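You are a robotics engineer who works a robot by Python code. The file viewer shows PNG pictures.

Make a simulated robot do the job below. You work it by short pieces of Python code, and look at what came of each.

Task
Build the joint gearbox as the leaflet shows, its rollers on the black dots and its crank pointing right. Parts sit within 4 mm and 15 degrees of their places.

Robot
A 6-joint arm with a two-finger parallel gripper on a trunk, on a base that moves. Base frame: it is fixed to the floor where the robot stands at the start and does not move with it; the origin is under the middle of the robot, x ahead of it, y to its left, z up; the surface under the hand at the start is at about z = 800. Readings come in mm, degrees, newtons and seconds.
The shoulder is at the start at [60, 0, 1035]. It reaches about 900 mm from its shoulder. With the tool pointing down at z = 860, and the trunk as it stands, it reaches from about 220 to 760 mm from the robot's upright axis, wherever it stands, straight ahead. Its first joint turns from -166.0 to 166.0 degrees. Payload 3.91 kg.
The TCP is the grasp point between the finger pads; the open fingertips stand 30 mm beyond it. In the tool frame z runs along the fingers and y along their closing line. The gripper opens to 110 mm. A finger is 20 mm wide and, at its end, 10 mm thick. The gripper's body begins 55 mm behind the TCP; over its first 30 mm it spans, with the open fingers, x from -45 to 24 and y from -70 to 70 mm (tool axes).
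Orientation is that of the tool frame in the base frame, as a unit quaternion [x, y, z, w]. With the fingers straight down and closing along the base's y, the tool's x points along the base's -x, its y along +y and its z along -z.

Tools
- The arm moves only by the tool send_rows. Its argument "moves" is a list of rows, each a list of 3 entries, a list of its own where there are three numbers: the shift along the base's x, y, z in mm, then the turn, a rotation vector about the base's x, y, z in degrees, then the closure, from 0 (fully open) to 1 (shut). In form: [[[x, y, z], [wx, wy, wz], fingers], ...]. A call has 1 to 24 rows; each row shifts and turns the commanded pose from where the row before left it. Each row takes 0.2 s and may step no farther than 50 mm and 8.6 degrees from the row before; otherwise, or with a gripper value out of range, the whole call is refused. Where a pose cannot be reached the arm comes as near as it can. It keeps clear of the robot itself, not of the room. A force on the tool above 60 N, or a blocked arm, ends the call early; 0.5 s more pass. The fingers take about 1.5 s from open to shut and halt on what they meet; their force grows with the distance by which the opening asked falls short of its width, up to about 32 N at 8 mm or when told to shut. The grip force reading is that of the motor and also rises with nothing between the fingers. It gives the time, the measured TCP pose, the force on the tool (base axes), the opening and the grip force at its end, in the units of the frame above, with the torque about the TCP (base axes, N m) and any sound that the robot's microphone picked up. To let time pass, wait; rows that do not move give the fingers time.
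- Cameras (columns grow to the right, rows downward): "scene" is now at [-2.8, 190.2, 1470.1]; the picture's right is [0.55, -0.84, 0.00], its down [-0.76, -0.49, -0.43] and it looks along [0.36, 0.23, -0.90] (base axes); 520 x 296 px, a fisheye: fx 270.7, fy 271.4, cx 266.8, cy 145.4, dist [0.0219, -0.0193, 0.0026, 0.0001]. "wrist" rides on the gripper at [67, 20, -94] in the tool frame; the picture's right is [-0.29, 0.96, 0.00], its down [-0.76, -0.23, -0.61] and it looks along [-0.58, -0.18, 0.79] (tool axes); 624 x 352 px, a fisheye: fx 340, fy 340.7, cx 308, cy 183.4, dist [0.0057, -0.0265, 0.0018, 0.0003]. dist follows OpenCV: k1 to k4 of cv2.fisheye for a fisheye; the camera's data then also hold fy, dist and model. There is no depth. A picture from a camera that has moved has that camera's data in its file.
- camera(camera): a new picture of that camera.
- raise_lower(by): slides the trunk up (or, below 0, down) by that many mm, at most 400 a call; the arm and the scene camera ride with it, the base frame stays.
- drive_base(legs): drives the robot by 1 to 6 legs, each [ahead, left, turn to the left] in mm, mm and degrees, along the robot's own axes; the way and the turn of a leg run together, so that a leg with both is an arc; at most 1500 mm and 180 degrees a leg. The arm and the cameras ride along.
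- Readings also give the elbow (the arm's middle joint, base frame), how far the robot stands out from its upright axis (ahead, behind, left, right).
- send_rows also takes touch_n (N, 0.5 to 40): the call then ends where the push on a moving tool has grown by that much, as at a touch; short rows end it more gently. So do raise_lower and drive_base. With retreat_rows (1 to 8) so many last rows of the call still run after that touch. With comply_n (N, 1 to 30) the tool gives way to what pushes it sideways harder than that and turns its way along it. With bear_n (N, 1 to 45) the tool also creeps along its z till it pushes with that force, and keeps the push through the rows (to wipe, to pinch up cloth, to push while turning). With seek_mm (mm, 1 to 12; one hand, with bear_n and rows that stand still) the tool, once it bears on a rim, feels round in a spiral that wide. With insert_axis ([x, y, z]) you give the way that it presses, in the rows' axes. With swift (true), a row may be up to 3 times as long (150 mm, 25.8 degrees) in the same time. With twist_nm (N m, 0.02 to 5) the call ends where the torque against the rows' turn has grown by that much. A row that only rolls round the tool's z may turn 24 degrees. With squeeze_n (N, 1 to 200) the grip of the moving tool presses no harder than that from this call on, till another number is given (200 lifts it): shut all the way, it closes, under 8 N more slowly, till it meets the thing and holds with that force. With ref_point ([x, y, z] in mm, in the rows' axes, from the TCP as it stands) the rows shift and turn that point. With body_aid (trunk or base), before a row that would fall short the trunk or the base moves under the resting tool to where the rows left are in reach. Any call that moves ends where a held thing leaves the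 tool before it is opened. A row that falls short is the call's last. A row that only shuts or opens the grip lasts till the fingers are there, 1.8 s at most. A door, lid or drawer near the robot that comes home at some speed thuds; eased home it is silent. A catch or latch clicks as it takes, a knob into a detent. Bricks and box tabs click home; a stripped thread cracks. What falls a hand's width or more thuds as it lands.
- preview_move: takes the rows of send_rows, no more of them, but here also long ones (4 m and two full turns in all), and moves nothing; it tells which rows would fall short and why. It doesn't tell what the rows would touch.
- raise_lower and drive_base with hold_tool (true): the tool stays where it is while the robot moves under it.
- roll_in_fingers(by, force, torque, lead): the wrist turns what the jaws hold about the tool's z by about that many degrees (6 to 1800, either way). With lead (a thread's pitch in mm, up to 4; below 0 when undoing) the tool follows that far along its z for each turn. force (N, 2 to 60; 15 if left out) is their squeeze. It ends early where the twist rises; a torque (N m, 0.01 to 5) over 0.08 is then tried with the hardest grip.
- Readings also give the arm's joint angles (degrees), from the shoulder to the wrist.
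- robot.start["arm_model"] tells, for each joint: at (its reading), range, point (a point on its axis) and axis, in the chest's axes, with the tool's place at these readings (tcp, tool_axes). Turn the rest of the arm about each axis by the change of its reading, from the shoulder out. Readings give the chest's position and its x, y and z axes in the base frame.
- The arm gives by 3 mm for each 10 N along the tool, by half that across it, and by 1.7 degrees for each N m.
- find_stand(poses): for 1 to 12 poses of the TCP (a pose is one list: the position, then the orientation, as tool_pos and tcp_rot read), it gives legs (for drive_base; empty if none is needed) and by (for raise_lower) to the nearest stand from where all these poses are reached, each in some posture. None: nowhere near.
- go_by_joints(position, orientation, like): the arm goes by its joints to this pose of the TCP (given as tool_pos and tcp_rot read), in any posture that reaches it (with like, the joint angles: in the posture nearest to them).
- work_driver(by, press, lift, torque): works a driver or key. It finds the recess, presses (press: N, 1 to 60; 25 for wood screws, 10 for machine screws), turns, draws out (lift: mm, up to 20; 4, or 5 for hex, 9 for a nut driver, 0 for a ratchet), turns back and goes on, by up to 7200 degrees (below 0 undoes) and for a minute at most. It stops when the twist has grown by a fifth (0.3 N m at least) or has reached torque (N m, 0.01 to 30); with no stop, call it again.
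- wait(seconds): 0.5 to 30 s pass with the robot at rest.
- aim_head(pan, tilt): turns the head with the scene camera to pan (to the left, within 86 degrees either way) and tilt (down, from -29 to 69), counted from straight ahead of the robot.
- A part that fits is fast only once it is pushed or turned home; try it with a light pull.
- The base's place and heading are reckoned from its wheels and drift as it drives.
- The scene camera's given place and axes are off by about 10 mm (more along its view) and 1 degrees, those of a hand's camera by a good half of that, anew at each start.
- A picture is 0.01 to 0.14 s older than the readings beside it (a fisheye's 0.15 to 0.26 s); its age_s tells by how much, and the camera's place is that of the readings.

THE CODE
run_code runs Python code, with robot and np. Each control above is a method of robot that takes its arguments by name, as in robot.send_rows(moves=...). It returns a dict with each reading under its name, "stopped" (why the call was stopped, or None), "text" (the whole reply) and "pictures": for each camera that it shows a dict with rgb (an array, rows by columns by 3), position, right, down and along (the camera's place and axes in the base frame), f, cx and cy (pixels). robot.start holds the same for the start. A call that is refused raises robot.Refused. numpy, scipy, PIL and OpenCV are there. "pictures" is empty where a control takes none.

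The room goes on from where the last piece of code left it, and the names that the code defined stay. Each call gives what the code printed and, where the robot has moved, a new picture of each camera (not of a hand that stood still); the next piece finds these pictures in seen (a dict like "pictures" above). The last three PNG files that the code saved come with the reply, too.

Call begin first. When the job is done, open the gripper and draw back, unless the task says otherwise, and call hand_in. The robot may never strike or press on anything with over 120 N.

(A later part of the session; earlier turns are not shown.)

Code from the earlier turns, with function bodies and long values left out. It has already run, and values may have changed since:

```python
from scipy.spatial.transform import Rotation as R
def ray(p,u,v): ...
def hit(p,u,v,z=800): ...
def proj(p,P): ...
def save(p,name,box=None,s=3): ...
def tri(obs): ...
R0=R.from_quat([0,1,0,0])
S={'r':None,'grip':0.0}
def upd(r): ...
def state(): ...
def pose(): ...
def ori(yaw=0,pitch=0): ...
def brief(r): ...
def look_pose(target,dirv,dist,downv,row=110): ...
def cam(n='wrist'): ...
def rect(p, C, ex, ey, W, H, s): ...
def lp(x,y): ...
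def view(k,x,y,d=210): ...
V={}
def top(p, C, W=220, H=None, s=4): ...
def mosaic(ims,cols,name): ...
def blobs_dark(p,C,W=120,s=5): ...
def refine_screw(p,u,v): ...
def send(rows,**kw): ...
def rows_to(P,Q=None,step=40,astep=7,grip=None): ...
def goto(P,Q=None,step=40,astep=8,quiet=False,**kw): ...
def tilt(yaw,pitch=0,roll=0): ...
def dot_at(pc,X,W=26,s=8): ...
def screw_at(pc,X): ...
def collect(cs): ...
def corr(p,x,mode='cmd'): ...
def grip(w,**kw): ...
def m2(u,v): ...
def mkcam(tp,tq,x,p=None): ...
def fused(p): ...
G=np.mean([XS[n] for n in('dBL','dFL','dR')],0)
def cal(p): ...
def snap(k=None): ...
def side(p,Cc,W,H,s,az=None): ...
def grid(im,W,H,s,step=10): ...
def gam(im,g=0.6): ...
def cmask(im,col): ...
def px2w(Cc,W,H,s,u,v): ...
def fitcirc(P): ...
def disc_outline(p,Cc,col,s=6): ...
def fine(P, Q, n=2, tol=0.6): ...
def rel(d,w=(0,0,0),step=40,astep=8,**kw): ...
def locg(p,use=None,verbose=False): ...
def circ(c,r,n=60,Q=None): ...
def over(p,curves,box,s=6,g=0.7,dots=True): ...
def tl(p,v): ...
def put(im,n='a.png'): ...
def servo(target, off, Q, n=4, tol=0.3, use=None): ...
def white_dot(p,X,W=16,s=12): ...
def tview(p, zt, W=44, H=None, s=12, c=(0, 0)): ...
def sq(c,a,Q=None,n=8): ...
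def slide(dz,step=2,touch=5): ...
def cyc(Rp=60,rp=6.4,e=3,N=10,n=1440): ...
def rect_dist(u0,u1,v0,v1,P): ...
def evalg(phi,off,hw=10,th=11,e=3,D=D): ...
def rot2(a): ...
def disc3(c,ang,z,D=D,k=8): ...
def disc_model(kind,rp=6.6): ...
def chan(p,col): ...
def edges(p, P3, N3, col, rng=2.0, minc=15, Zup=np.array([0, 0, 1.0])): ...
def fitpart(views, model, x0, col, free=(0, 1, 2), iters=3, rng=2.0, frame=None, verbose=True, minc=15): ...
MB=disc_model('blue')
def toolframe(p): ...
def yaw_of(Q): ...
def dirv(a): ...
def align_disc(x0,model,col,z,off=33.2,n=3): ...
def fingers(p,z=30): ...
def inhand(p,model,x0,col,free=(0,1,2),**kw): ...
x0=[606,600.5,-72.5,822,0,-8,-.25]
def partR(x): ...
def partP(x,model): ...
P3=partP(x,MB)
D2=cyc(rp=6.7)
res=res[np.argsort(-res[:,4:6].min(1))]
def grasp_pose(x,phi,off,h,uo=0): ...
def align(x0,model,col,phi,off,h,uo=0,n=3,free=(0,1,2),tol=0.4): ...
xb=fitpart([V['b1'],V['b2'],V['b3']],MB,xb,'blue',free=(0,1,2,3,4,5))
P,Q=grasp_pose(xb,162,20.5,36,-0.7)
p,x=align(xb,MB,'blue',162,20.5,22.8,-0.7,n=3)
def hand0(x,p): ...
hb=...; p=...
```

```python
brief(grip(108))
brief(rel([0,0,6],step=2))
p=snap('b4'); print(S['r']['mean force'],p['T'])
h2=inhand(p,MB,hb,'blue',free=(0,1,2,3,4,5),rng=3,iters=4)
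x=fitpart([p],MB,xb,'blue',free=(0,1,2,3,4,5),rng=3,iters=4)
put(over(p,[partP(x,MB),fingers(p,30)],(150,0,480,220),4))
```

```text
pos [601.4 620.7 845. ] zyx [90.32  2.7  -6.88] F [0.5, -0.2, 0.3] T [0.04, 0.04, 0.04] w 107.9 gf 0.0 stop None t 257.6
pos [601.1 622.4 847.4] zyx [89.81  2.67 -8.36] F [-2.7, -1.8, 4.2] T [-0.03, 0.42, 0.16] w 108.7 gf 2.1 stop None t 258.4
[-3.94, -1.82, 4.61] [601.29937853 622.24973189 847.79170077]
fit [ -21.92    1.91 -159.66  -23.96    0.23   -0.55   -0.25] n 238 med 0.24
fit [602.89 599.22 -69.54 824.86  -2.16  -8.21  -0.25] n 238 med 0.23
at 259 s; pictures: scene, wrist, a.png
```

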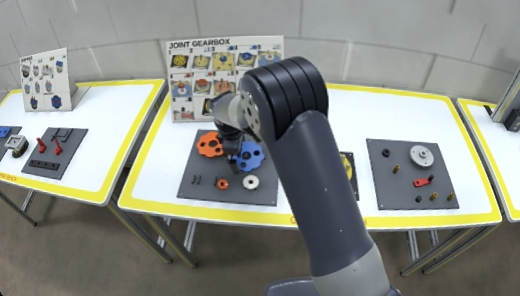

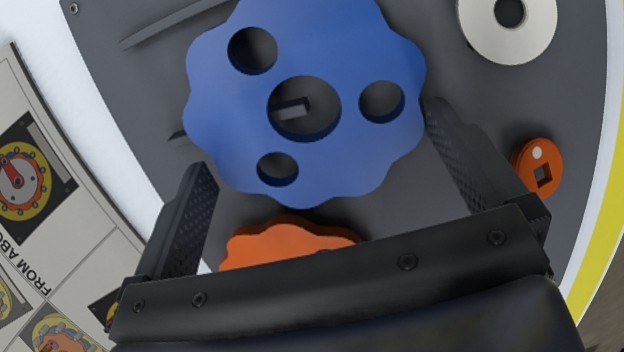

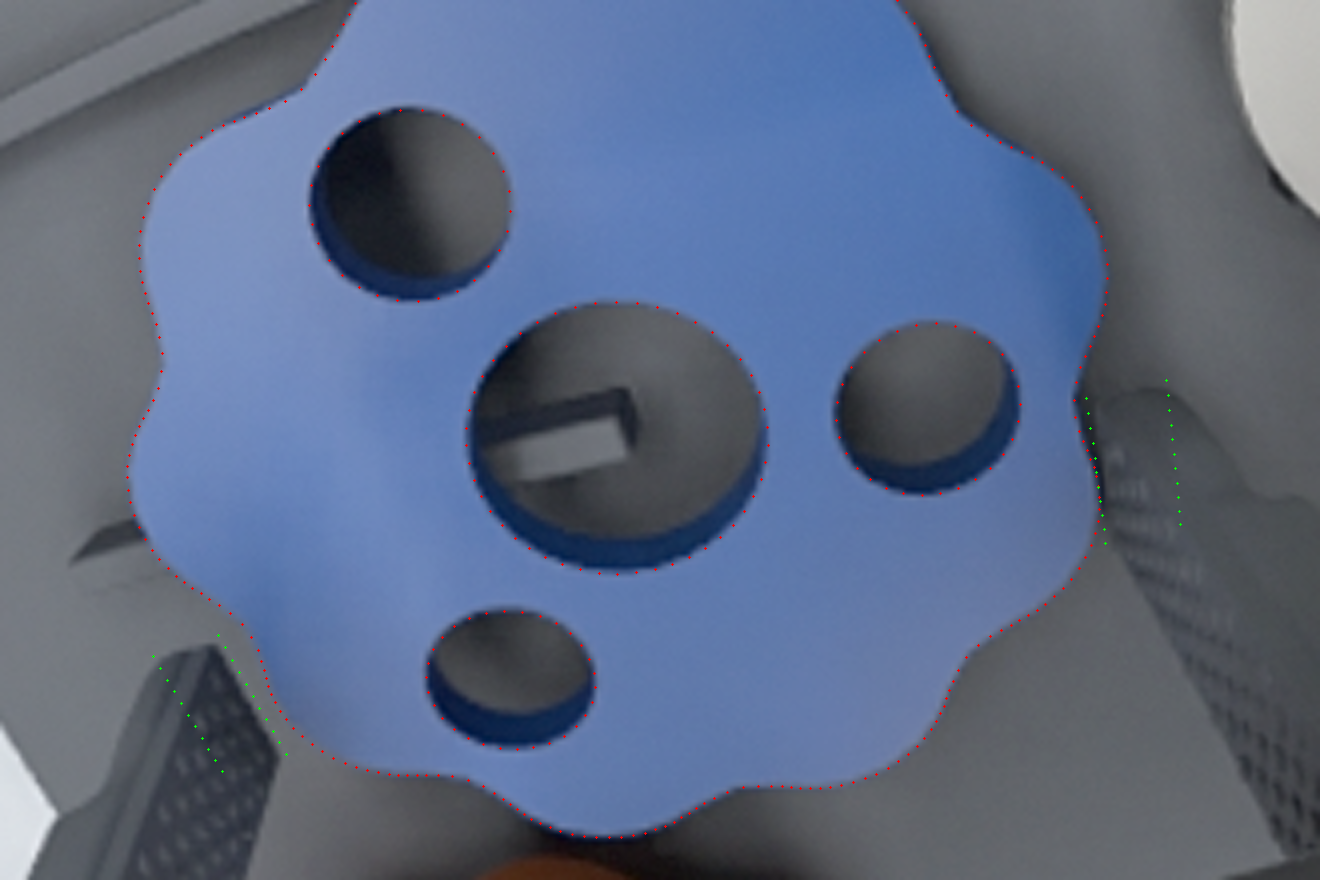

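```python
grip(110)
brief(rel([0,0,4],step=2))
xb=x.copy()
p=snap(); print(S['r']['mean force'])
p,x=align(xb,MB,'blue',162,20.5,25.8,-0.7,n=3,free=(0,1,2,3,4,5))
print(S['r']['mean force'],x.round(2))
hb=hand0(x,p); print(hb.round(2))
```

```text
pos [604.6 623.3 850.7] zyx [89.55  2.57 -9.26] F [-0.6, 0.8, 0.0] T [0.0, 0.02, 0.0] w 108.0 gf 0.0 stop None t 259.9
[0.03, 0.03, -0.19]
[604.83 598.87 -70.83] [-2.73 -2.36 -0.76] [-0.04  1.18  1.39]
[604.83 598.78 -70.74] [-0.06  0.22  0.16] [0.05 0.69 0.43]
[604.85 598.46 -70.83] [ 0.2 -0.1 -0.1] [-0.17 -0.35 -0.09]
[-0.14, 0.25, 0.22] [604.85 598.46 -70.83 824.14  -2.53  -8.25  -0.25]
[ -20.68    0.39 -162.08  -25.87   -0.34    0.19   -0.25]
at 263 s; pictures: scene, wrist
```

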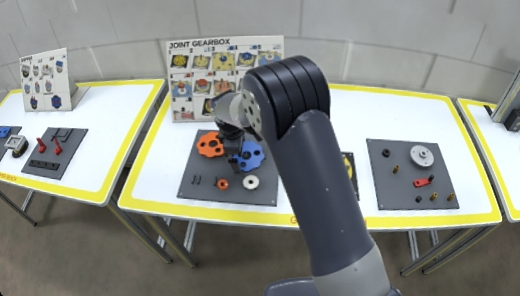

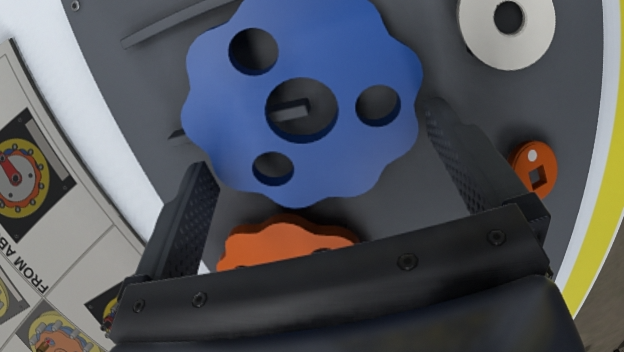

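```python
grip(104.5)
rel(p['Q'].apply([0,0,1.5]))
ALL=(0,1,2,3,4,5)
p=snap(); print(p['w'],S['r']['finger_force'],S['r']['mean force']); hb=inhand(p,MB,hb,'blue',free=ALL,rng=3)
for w_ in(100.5,96.5):
    grip(w_); p=snap(); print(p['w'],S['r']['finger_force'],S['r']['mean force']); hb=inhand(p,MB,hb,'blue',free=ALL,rng=3)
for i in range(2):
    robot.wait(seconds=2); p=snap(); print(p['w'],S['r']['finger_force'],S['r']['mean force']); hb=inhand(p,MB,hb,'blue',free=ALL,rng=3)
```

```text
104.8 0.1 [-0.21, -0.31, 0.03]
fit [ -20.41    0.74 -162.04  -24.4    -0.31   -0.02   -0.25] n 242 med 0.21
101.4 3.9 [0.94, -0.33, 0.25]
fit [ -20.26    0.79 -162.07  -24.48   -0.06   -0.11   -0.25] n 241 med 0.23
100.8 18.0 [0.31, 0.52, -0.21]
fit [ -20.26    0.83 -162.06  -24.5    -0.01   -0.17   -0.25] n 241 med 0.24
100.8 18.1 [-0.21, 0.35, 0.3]
fit [ -20.25    0.84 -162.05  -24.52   -0.01   -0.17   -0.25] n 241 med 0.23
100.8 18.2 [-0.02, 0.46, -0.31]
fit [ -20.26    0.83 -162.06  -24.5    -0.02   -0.14   -0.25] n 241 med 0.23
at 272 s; pictures: scene, wrist
```

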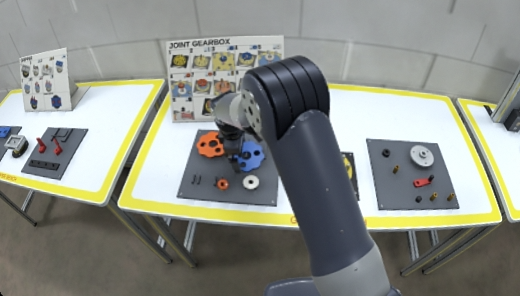

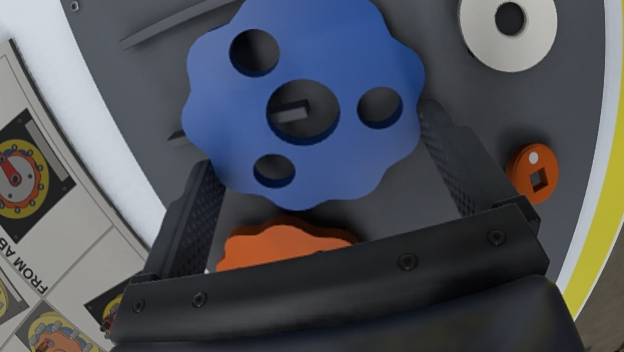

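```python
grip(93); p=snap(); print(p['w'],S['r']['finger_force'],S['r']['mean force']); hb=inhand(p,MB,hb,'blue',free=ALL,rng=3)
brief(rel([0,0,6],step=1.5))
for i in range(3):
    p=snap(); print(p['w'],S['r']['finger_force'],S['r']['mean force']); hb=inhand(p,MB,hb,'blue',free=ALL,rng=3); robot.wait(seconds=1.5)
```

```text
100.9 25.4 [-0.05, 0.73, 0.59]
fit [ -20.24    0.83 -162.06  -24.5    -0.01   -0.14   -0.25] n 241 med 0.22
pos [602.  618.6 854.6] zyx [91.11  2.76 -8.01] F [-0.6, -0.8, -1.6] T [0.03, 0.02, 0.01] w 100.9 gf 24.8 stop None t 274.5
100.9 25.5 [-0.13, -0.21, -1.85]
fit [ -20.23    0.83 -162.08  -24.54   -0.03   -0.19   -0.25] n 241 med 0.24
100.9 25.1 [-0.34, 0.01, -1.58]
fit [ -20.24    0.84 -162.05  -24.52   -0.01   -0.21   -0.25] n 241 med 0.24
100.9 25.4 [0.07, -0.09, -1.5]
fit [ -20.23    0.83 -162.09  -24.53   -0.04   -0.2    -0.25] n 241 med 0.22
at 281 s; pictures: scene, wrist
```

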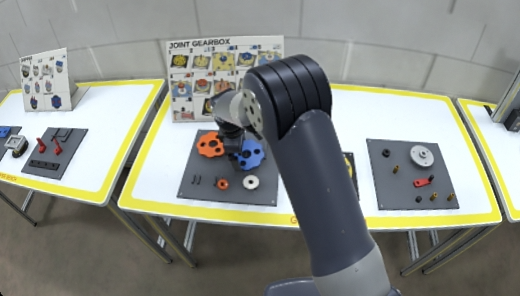

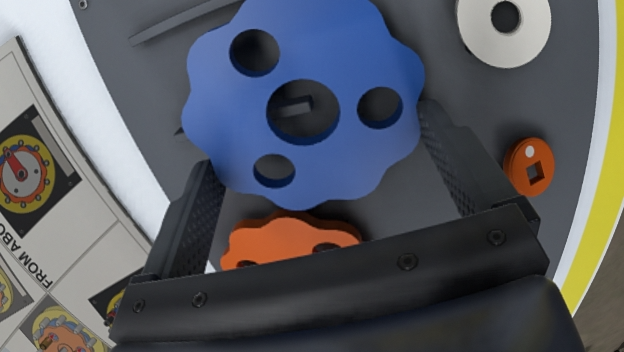

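```python
brief(rel([0,0,30],step=6))
goto([600,610,940],ori(72.6),step=12,astep=4)
p=snap(); hb=inhand(p,MB,hb,'blue',free=ALL,rng=3)
def h2t(h): return R0.inv().apply([h[0],h[1],h[3]])
OFF=h2t(hb); print(OFF)
BT=G+3*dirv(-89.5); Qb=ori(-89.5-hb[2])
def tcp_for(Pt,Q,off): return np.array(Pt,float)-Q.apply(off)
goto(tcp_for([BT[0],BT[1],912],Qb,OFF),Qb,step=18)
p=locg(snap(),verbose=True); hb=inhand(p,MB,hb,'blue',free=ALL,rng=3)
PINS=[G+60*dirv(-89.5+36*i)+[0,0,25] for i in range(10)]
put(over(p,[np.vstack([circ(c,4,16) for c in PINS]),circ([G[0],G[1],886],3,16),circ([BT[0],BT[1],828],15,40)],(150,0,480,240),4))
```

```text
pos [603.  619.1 884.6] zyx [91.11  2.76 -8.01] F [0.5, 0.3, -1.3] T [0.05, -0.01, 0.02] w 100.9 gf 24.8 stop None t 281.9
pos [600.6 610.  939.1] zyx [72.85  0.23 -0.12] F [0.1, 0.7, -2.3] T [0.03, 0.03, 0.0] w 100.9 gf 24.9 stop None t 283.6
fit [ -20.28    0.81 -162.09  -24.65   -0.02   -0.3    -0.25] n 241 med 0.21
[20.28434129  0.80903989 24.64546425]
pos [582.8 355.5 938.2] zyx [72.85  0.11 -0.34] F [-0.3, 0.7, -1.4] T [0.02, -0.03, 0.01] w 100.9 gf 24.7 stop None t 287.4
locg ['dBL', 'sBR', 'sFL'] [ 0.26  0.44  0.    0.02 -0.02 -0.04] cost 0.8
fit [ -20.31    0.83 -162.14  -24.7    -0.12   -0.16   -0.25] n 241 med 0.23
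at 288 s; pictures: scene, wrist, a.png
```

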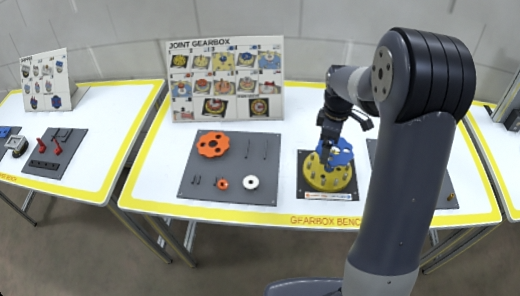

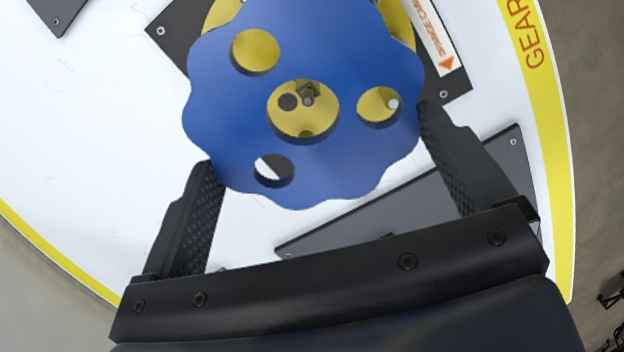

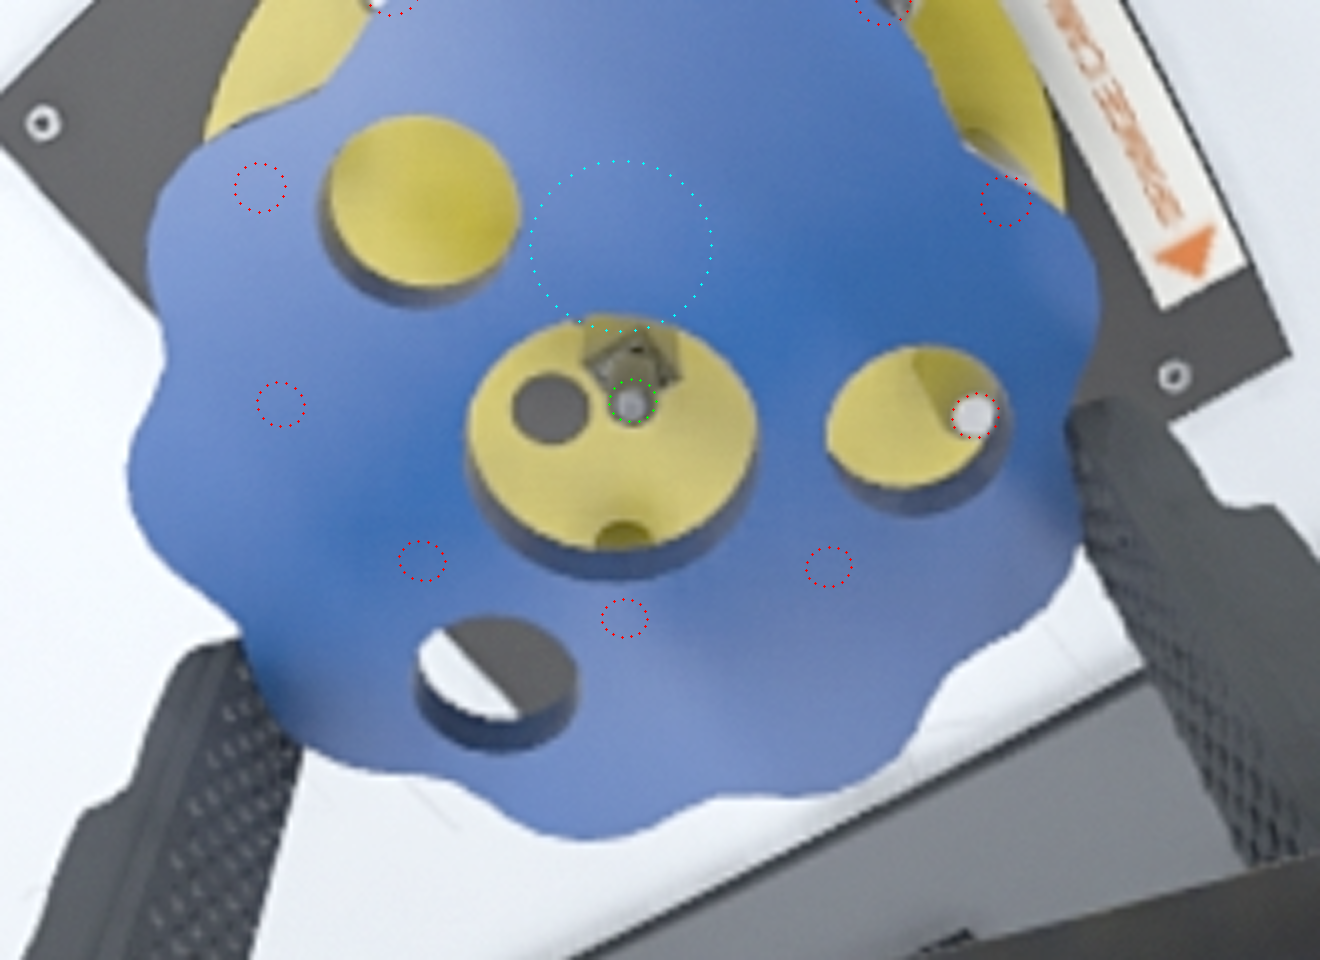

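```python
OFF=h2t(hb)
p=servo([BT[0],BT[1],910],OFF,Qb,n=1,tol=0.8)
brief(rel([0,0,-52],step=5,touch_n=3))
p=servo([BT[0],BT[1],856],OFF,Qb,n=4)
p=locg(snap(),verbose=True); hb=inhand(p,MB,hb,'blue',free=ALL,rng=3)
put(over(p,[np.vstack([circ(c,4,16) for c in PINS]),circ([G[0],G[1],886],3,16),circ([BT[0],BT[1],828],15,40)],(150,0,480,240),4))
```

```text
servo [ 1.06  2.73 -3.01] [ 0.14  0.29 -0.19]
 servo [-0.86 -0.15  0.05] [-0.01 -0.22 -0.22]
pos [584.4 359.3 882.8] zyx [72.85  0.02  0.16] F [-0.4, -0.1, -1.2] T [0.01, -0.01, 0.0] w 100.9 gf 25.4 stop None t 292.2
 servo [-1.   -1.   -1.47] [ 0.   -0.25 -0.22]
 servo [-0.16  0.08  0.02] [0.03 0.21 0.31]
locg ['sBL', 'sBR', 'sFL'] [ 0.64 -0.75 -0.75 -0.03 -0.01 -0.06] cost 2.3
fit [ -20.21    0.82 -162.09  -24.78   -0.09   -0.31   -0.25] n 241 med 0.23
at 294 s; pictures: scene, wrist, a.png
```

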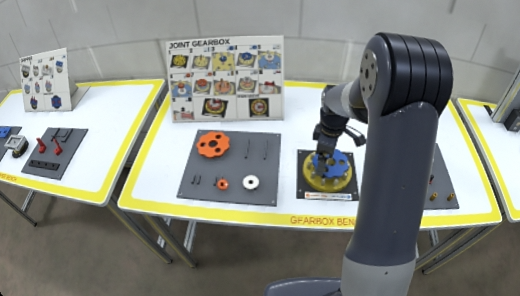

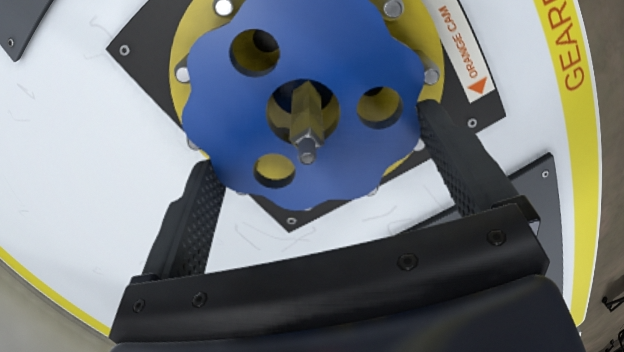

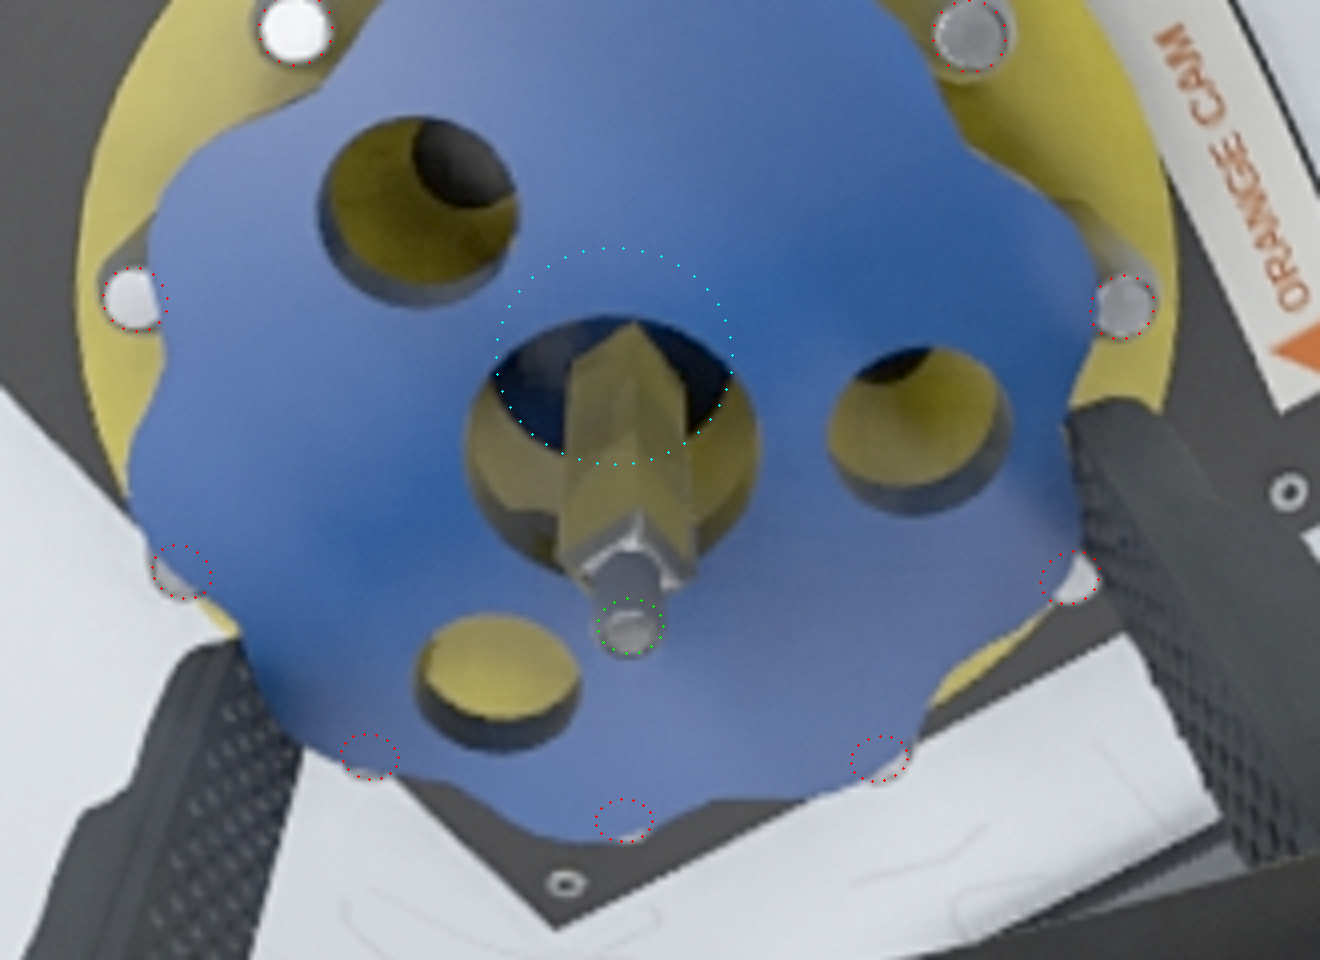

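```python
def pview(p): put(over(p,[np.vstack([circ(c,4,16) for c in PINS]),circ([G[0],G[1],886],3,16),circ([BT[0],BT[1],828],15,40)],(130,0,490,250),3))
p,r=slide(-8,1,2.5); print(yaw_of(p['Q'])); hb=inhand(p,MB,hb,'blue',free=ALL)
if not r['stopped']:
    p,r=slide(-8,1,2.5); print(yaw_of(p['Q'])); hb=inhand(p,MB,hb,'blue',free=ALL)
pview(p)
```

```text
ok [577.17 339.51 847.79] F [0.0, -0.25, -1.5] T [0.02, -0.01, 0.01]
72.28324978386509
fit [ -20.26    0.85 -162.06  -24.61   -0.03   -0.28   -0.25] n 241 med 0.23
ok [576.63 339.97 839.77] F [-0.32, 0.04, -1.67] T [0.04, -0.04, 0.04]
72.27901745173274
fit [ -20.23    0.85 -161.99  -24.65   -0.01   -0.35   -0.25] n 238 med 0.22
at 299 s; pictures: scene, wrist, a.png
```

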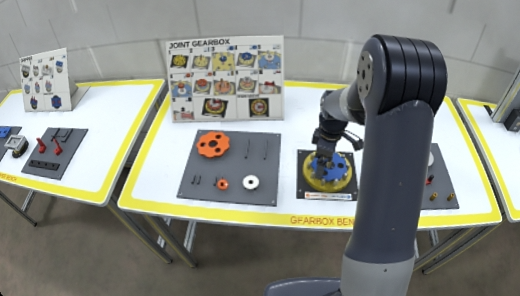

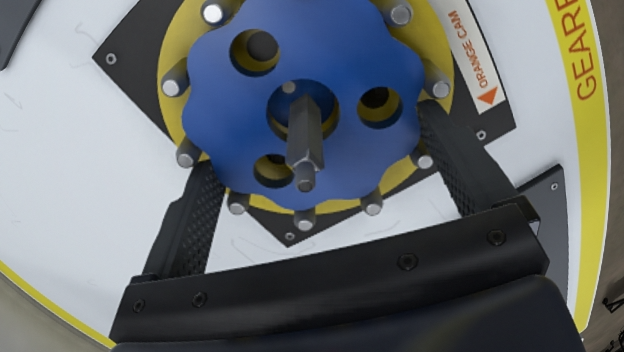

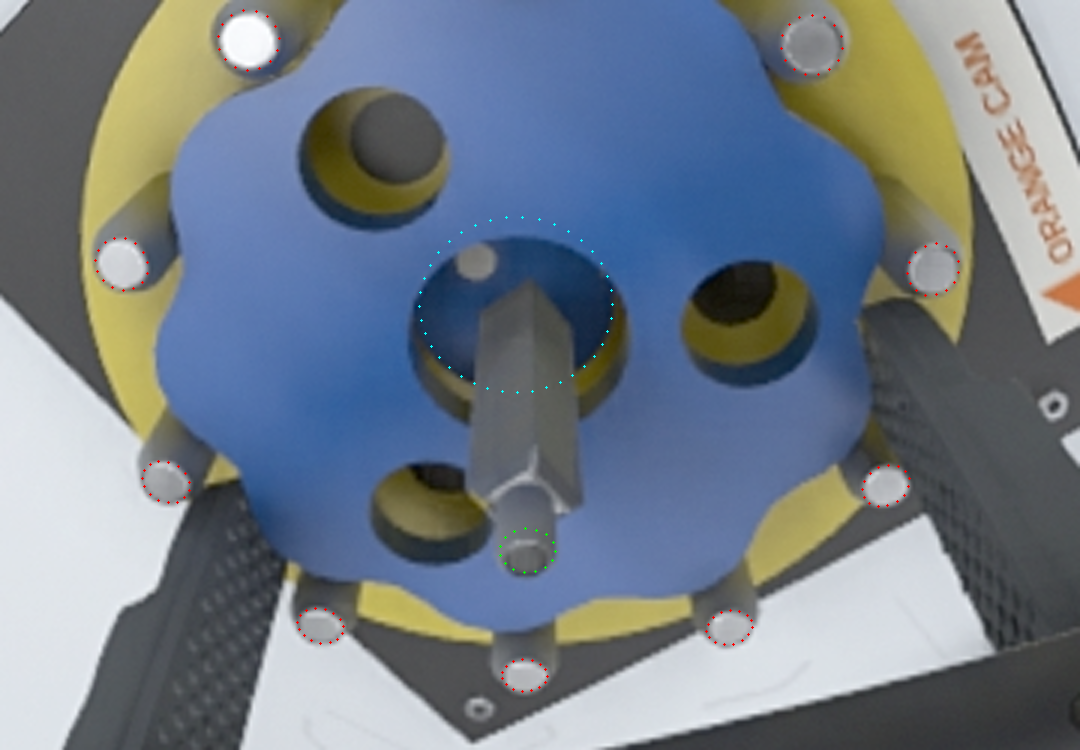

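```python
rel([0.25,-0.4,-1])
p,r=slide(-6,1,2.5); hb=inhand(p,MB,hb,'blue',free=ALL)
if not r['stopped']:
    p,r=slide(-7,1,3); hb=inhand(p,MB,hb,'blue',free=ALL)
pview(p)
```

```text
stop [577.04 339.01 832.58] F [1.32, 2.34, -1.3] T [0.03, -0.01, 0.07]
fit [ -20.32    0.88 -161.96  -24.7    -0.09   -0.54   -0.25] n 234 med 0.22
at 302 s; pictures: scene, wrist, a.png
```

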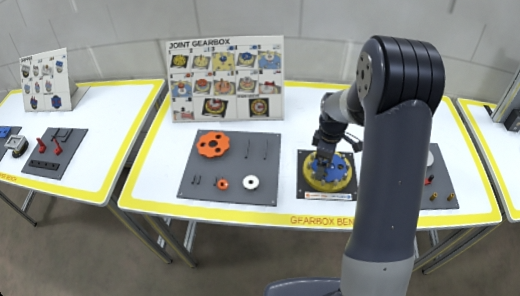

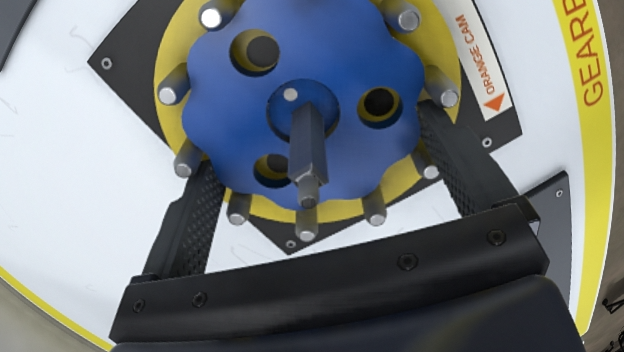

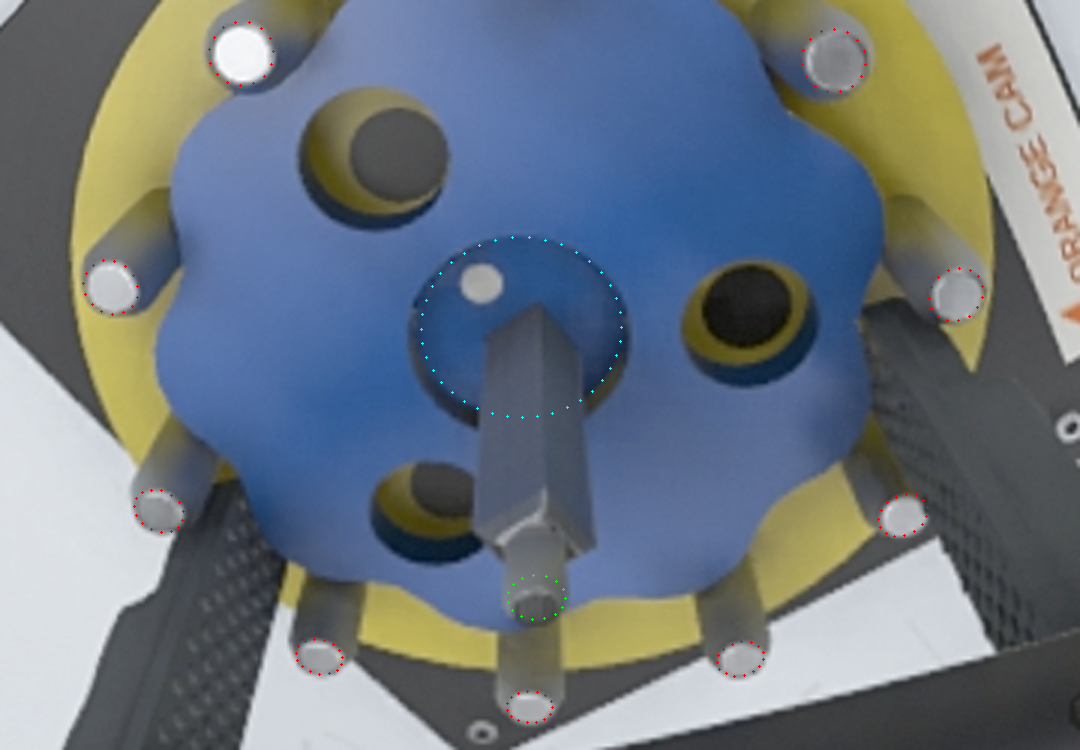

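```python
rel([0.2,0.45,0])
p,r=slide(-7,0.7,4); hb=inhand(p,MB,hb,'blue',free=ALL)
pview(p)
```

```text
stop [577.15 340.13 828.13] F [-0.64, -1.28, -0.57] T [-0.01, 0.09, -0.03]
fit [ -20.33    0.84 -162.01  -24.54   -0.     -0.18   -0.25] n 222 med 0.21
at 306 s; pictures: scene, wrist, a.png
```

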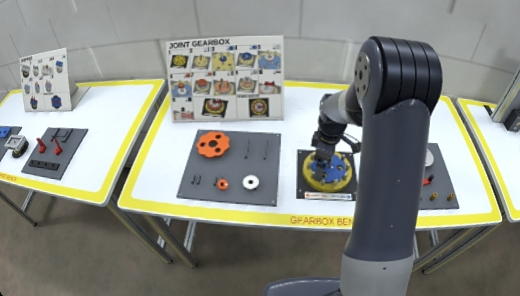

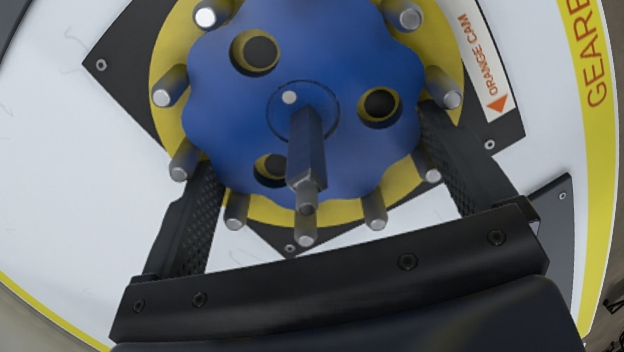

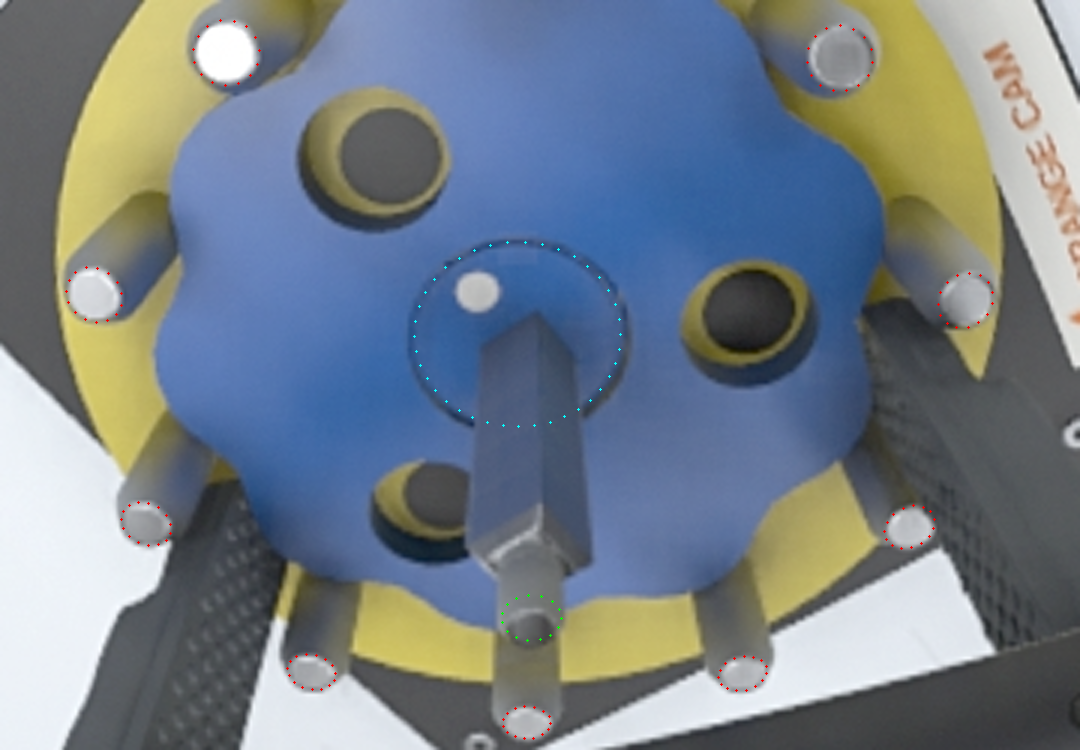

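```python
brief(grip(106))
r=rel([0,0,28],step=2,touch_n=4); brief(r)
if not r['stopped']:
    rel([0,0,55],step=20)
    goto([G[0]+10,G[1],940],ori(0,-15),quiet=True); p=locg(snap('a3'),verbose=True)
    xb=fitpart([p],MB,[BT[0],BT[1],-89.5,828,0,0,-.25],'blue')
    put(grid(gam(top(p,[G[0],G[1],828],150,150,6)),150,150,6))
    goto([520,560,940],ori(0),quiet=True); grip(70)
    goto([510,572.5,880],ori(0)); snap('w0')
```

```text
pos [584.  358.9 851.7] zyx [72.34 -0.3   0.21] F [-0.5, -0.3, 1.1] T [-0.01, 0.0, 0.01] w 105.6 gf 0.2 stop None t 307.3
pos [582.9 358.8 880.5] zyx [72.34 -0.3   0.21] F [-0.7, 0.2, 0.1] T [-0.02, 0.04, 0.01] w 105.6 gf 0.0 stop None t 310.6
locg ['dBL', 'dFL', 'sBR', 'sFR'] [-0.33 -0.34  0.33 -0.01  0.01 -0.09] cost 2.0
fit [577.42 340.24 -89.66 828.     0.     0.    -0.25] n 251 med 0.26
pos [507.3 572.3 879.2] zyx [ 0.23 -0.11  0.11] F [0.0, 0.7, -0.3] T [-0.02, 0.01, -0.03] w 69.9 gf 0.2 stop None t 318.7
at 319 s; pictures: scene, wrist, a.png
```

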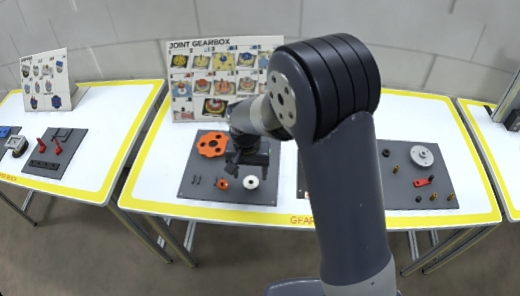

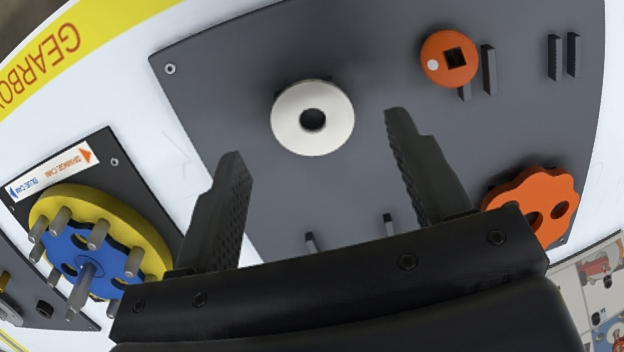

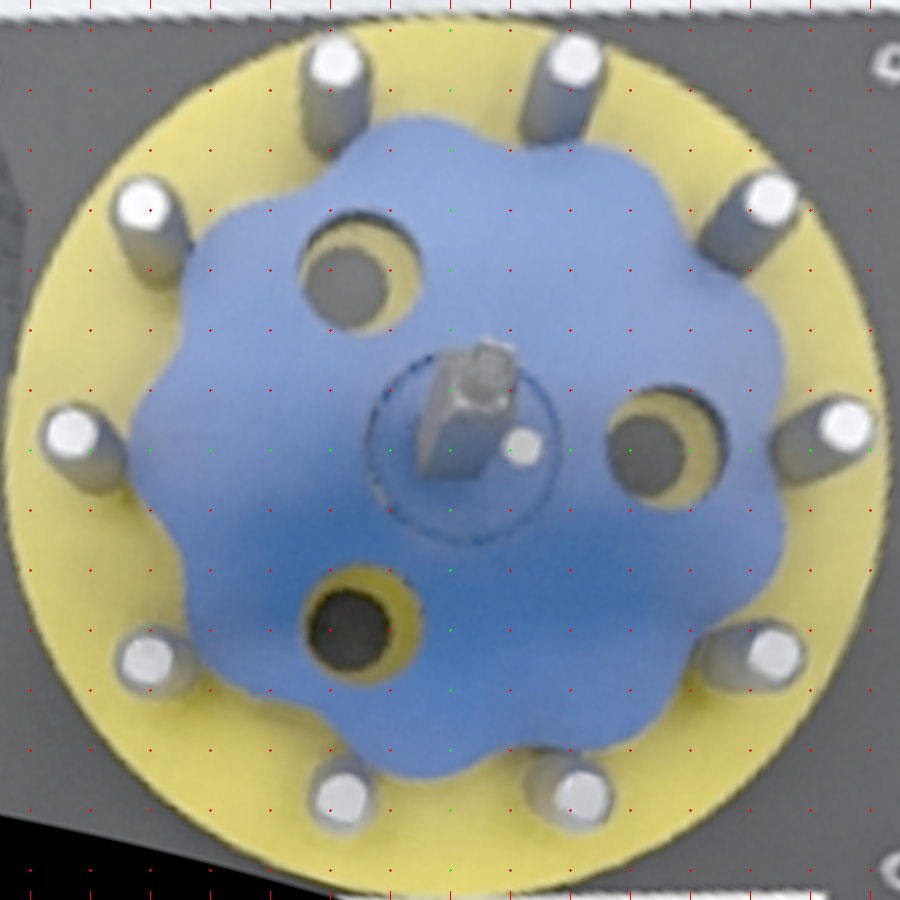

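```python
def ring_model(ro,ri):
    t=np.linspace(0,2*np.pi,100,endpoint=False); u=np.c_[np.cos(t),np.sin(t)]
    if ri: return np.vstack([ro*u,ri*u[::3]]),np.vstack([u,-u[::3]])
    return ro*u,u
MW=ring_model(23,7.5)
goto([500,572.5,880],ori(60,20),quiet=True); snap('w1')
xw=fitpart([V[k] for k in('w0','w1','l0','l1','m1','b1')],MW,[509.7,572.5,0,822.5,0,0,0],'white',free=(0,1,3,6))
for k in('w0','w1','l0','l1','m1','b1'): fitpart([V[k]],MW,xw,'white',free=(0,1))
mosaic([grid(gam(side(V[k],[xw[0],xw[1],xw[3]],60,60,9)),60,60,9,5) for k in('w1','m1')],2,'a.png')
```

```text
fit [509.87 571.96   0.   821.64   0.     0.    -0.  ] n 424 med 0.5
fit [508.77 572.11   0.   821.64   0.     0.    -0.  ] n 73 med 0.17
fit [509.68 571.92   0.   821.64   0.     0.    -0.  ] n 70 med 0.18
fit [510.4  571.97   0.   821.64   0.     0.    -0.  ] n 72 med 0.16
fit [510.29 570.69   0.   821.64   0.     0.    -0.  ] n 70 med 0.24
fit [510.   571.81   0.   821.64   0.     0.    -0.  ] n 69 med 0.14
fit [510.61 572.9    0.   821.64   0.     0.    -0.  ] n 72 med 0.13
at 322 s; pictures: scene, wrist, a.png
```

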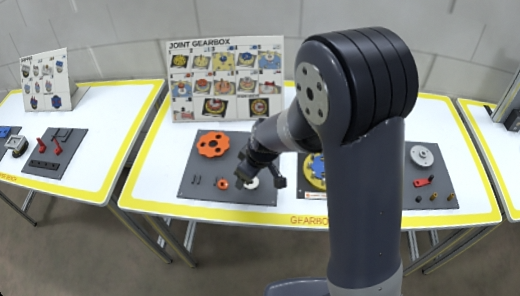

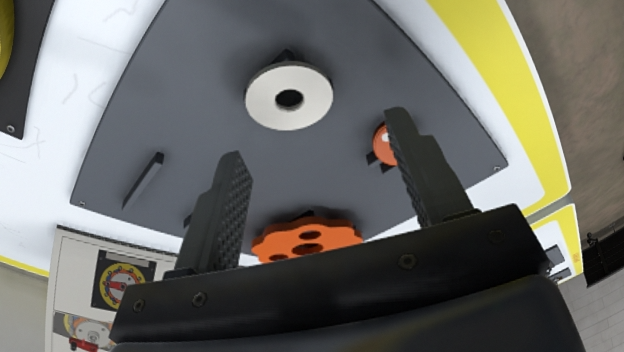

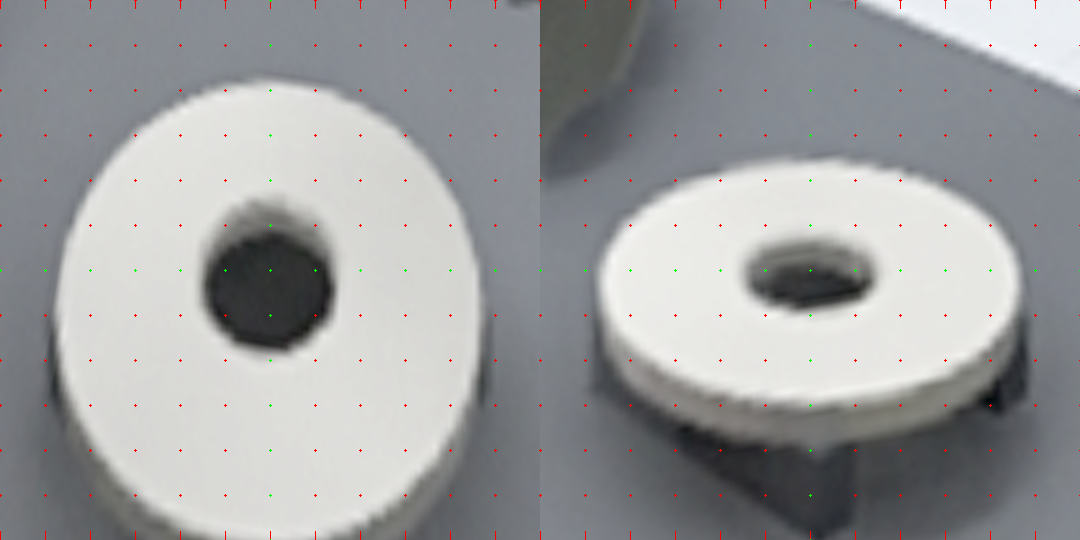

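```python
xw[3]=822
goto([510,572,880],ori(0),quiet=True); grip(58)
goto([510,572,858],ori(0),step=8,quiet=True)
def align_round(x0,model,col,z,yaw,n=3,tol=0.45,**kw):
    for i in range(n+1):
        p=snap(); x=fitpart([p],model,x0,col,free=(0,1),verbose=False,**kw)
        e=np.array([x[0],x[1],z])-p['T']; ew=(ori(yaw)*p['Q'].inv()).as_rotvec(degrees=True)
        print(x[:2].round(2),e.round(2),ew.round(2),S['r']['mean force'])
        if (np.linalg.norm(e[:2])<tol and abs(e[2])<0.6 and np.linalg.norm(ew)<0.45) or i==n or S['r']['mean force'][2]>2: break
        send([[(e*0.85).tolist(),(ew*0.7).tolist(),S['grip']]])
    return p,x
p,x=align_round(xw,MW,'white',857,0,n=1)
brief(rel([0,0,-7.5],step=2,touch_n=3))
p,x=align_round(xw,MW,'white',848.3,0)
hw=hand0(x,p); print(hw)
for w_ in(49,44.5,40.5):
    grip(w_); p=snap(); print(p['w'],S['r']['finger_force'],S['r']['mean force']); hw=inhand(p,MW,hw,'white',free=(0,1),rng=3)
```

```text
[509.98 572.71] [0.51 0.12 0.83] [ 0.06  0.19 -0.07] [0.03, 0.33, -0.45]
[509.61 572.3 ] [-1.08  0.38  0.79] [ 0.03  0.1  -0.07] [0.14, -0.05, 0.15]
pos [511.1 573.  850.6] zyx [ 0.11 -0.11 -0.11] F [0.2, -0.2, -0.2] T [-0.01, 0.01, 0.02] w 57.8 gf 0.1 stop None t 328.2
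[510.   572.72] [-0.85  0.09 -1.28] [ 0.06  0.11 -0.05] [-0.23, -0.32, -0.36]
[509.24 572.04] [ 0.53 -0.35 -0.67] [-0.44 -0.01 -0.05] [-0.02, -0.08, -0.26]
[508.46 572.6 ] [-0.64  0.52  0.53] [ 0.18 -0.02 -0.04] [0.08, -0.28, 0.3]
[509.62 572.12] [ 0.43 -0.85 -0.25] [ 0.19  0.03 -0.04] [-0.16, -0.22, 0.04]
[  0.41627744  -0.76539136  -0.04382447 -26.55510003   0.18881451   0.03245588  -0.00259492]
49.6 0.0 [0.08, -0.09, 0.07]
fit [  0.51  -0.46  -0.04 -26.56   0.19   0.03  -0.  ] n 72 med 0.2
44.7 0.0 [-0.45, 0.34, 0.11]
fit [  0.57  -0.04  -0.04 -26.56   0.19   0.03  -0.  ] n 73 med 0.25
44.4 11.6 [-0.08, -0.29, 0.12]
fit [  0.56  -0.    -0.04 -26.56   0.19   0.03  -0.  ] n 73 med 0.3
at 335 s; pictures: scene, wrist
```

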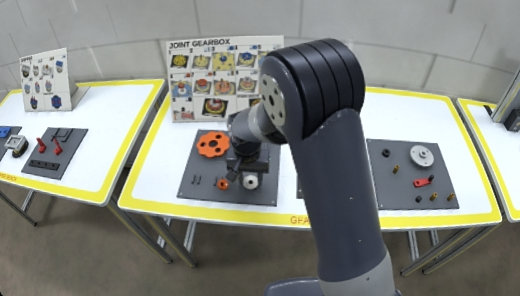

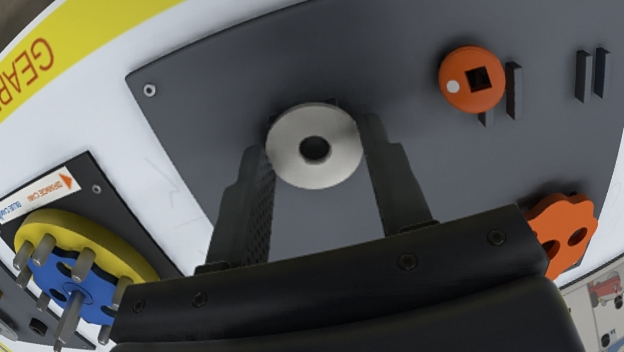

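```python
grip(38.5)
brief(rel([0,0,10],step=3)); p=snap(); hw=inhand(p,MW,hw,'white',free=(0,1),rng=3)
goto([510,560,940],ori(0),step=20,quiet=True)
goto([G[0],G[1],935],ori(0.5),step=25,quiet=True)
OFF=h2t(hw); print(OFF)
p=servo([G[0],G[1],896],OFF,ori(0.5),n=3,tol=0.4)
put(over(p,[circ([G[0],G[1],886],3,20),circ(tl(p,OFF),7.5,30,p['Q']),circ(tl(p,OFF),23,60,p['Q']),sq([G[0],G[1],874],9.6)],(250,80,380,200),7))
```

```text
pos [510.4 572.6 859.4] zyx [0.11 0.23 0.  ] F [0.6, -0.7, 0.1] T [-0.02, 0.01, 0.03] w 43.7 gf 18.4 stop None t 336.9
fit [  0.55  -0.01  -0.04 -26.56   0.19   0.03  -0.  ] n 73 med 0.3
[-0.55216765 -0.00895395 26.55510003]
 servo [ -0.43   1.83 -11.92] [-0.18  0.19 -0.02]
 servo [-0.25 -1.44  0.28] [-0.19  0.12 -0.02]
 servo [-0.36  0.32 -0.14] [-0.16  0.1  -0.04]
 servo [ 0.05 -0.1   0.65] [-0.15  0.17 -0.04]
at 346 s; pictures: scene, wrist, a.png
```

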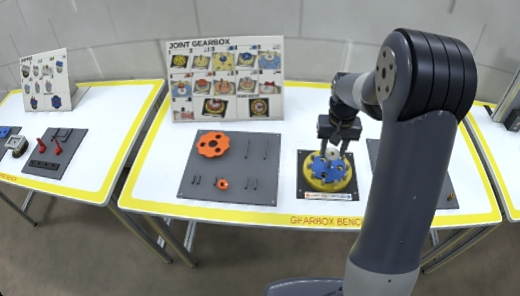

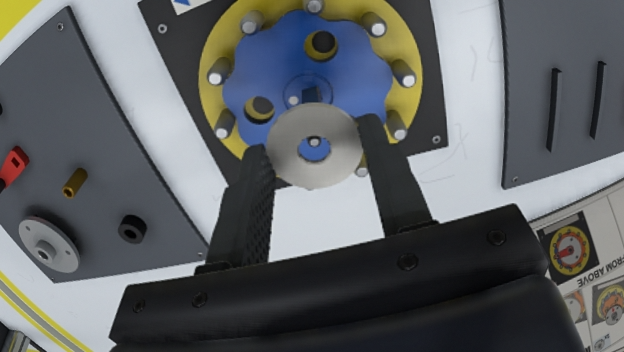

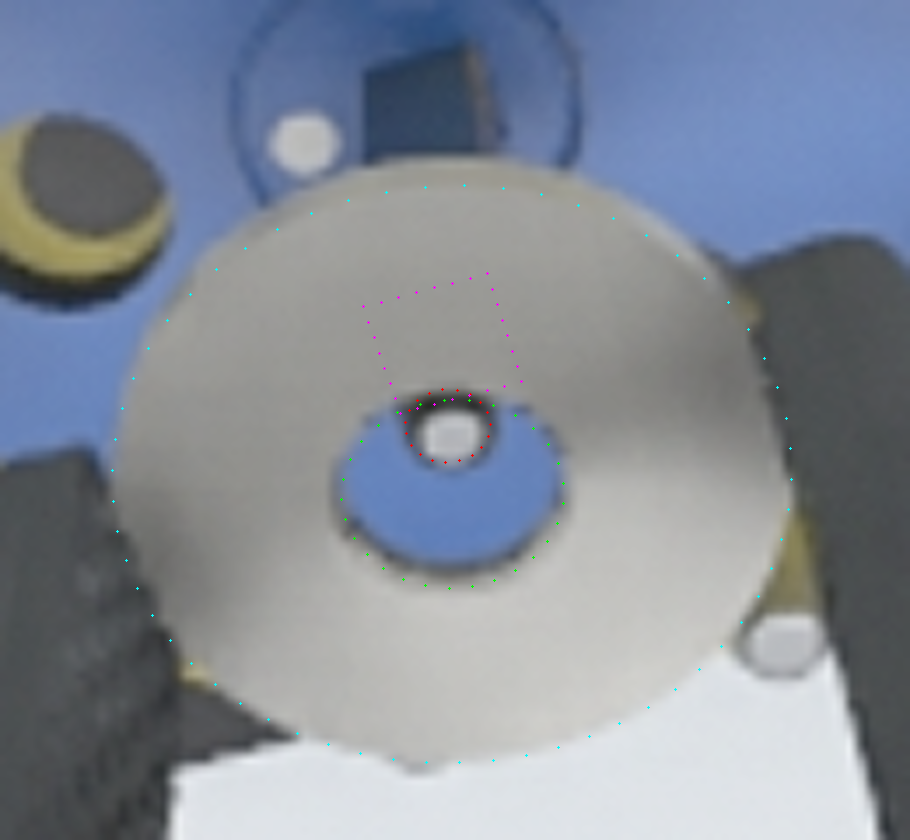

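```python
p,r=slide(-12,2,2.5)
if not r['stopped']:
    p=servo([G[0],G[1],883],OFF,ori(0.5),n=1,tol=0.5)
    p,r=slide(-14,1.5,2.5)
if not r['stopped']: p,r=slide(-30,3,2.5)
if not r['stopped']: p,r=slide(-10,0.8,3)
hw=inhand(p,MW,hw,'white',free=(0,1),rng=3)
put(over(p,[circ(tl(p,OFF),23,60,p['Q'])],(230,60,400,220),6))
```

```text
ok [576.75 342.58 882.87] F [-0.17, -0.14, 0.15] T [-0.02, -0.02, -0.04]
 servo [ 0.15 -0.14  0.13] [-0.16  0.13 -0.05]
ok [576.25 343.05 869.65] F [-0.02, -0.29, -0.24] T [0.0, 0.01, 0.0]
ok [577.23 342.29 838.66] F [0.17, -0.01, -0.08] T [-0.01, 0.0, 0.01]
stop [576.18 342.76 832.  ] F [0.08, -0.62, 0.01] T [0.0, -0.03, 0.03]
fit [  0.52  -0.04  -0.04 -26.56   0.19   0.03  -0.  ] n 60 med 0.31
at 357 s; pictures: scene, wrist, a.png
```

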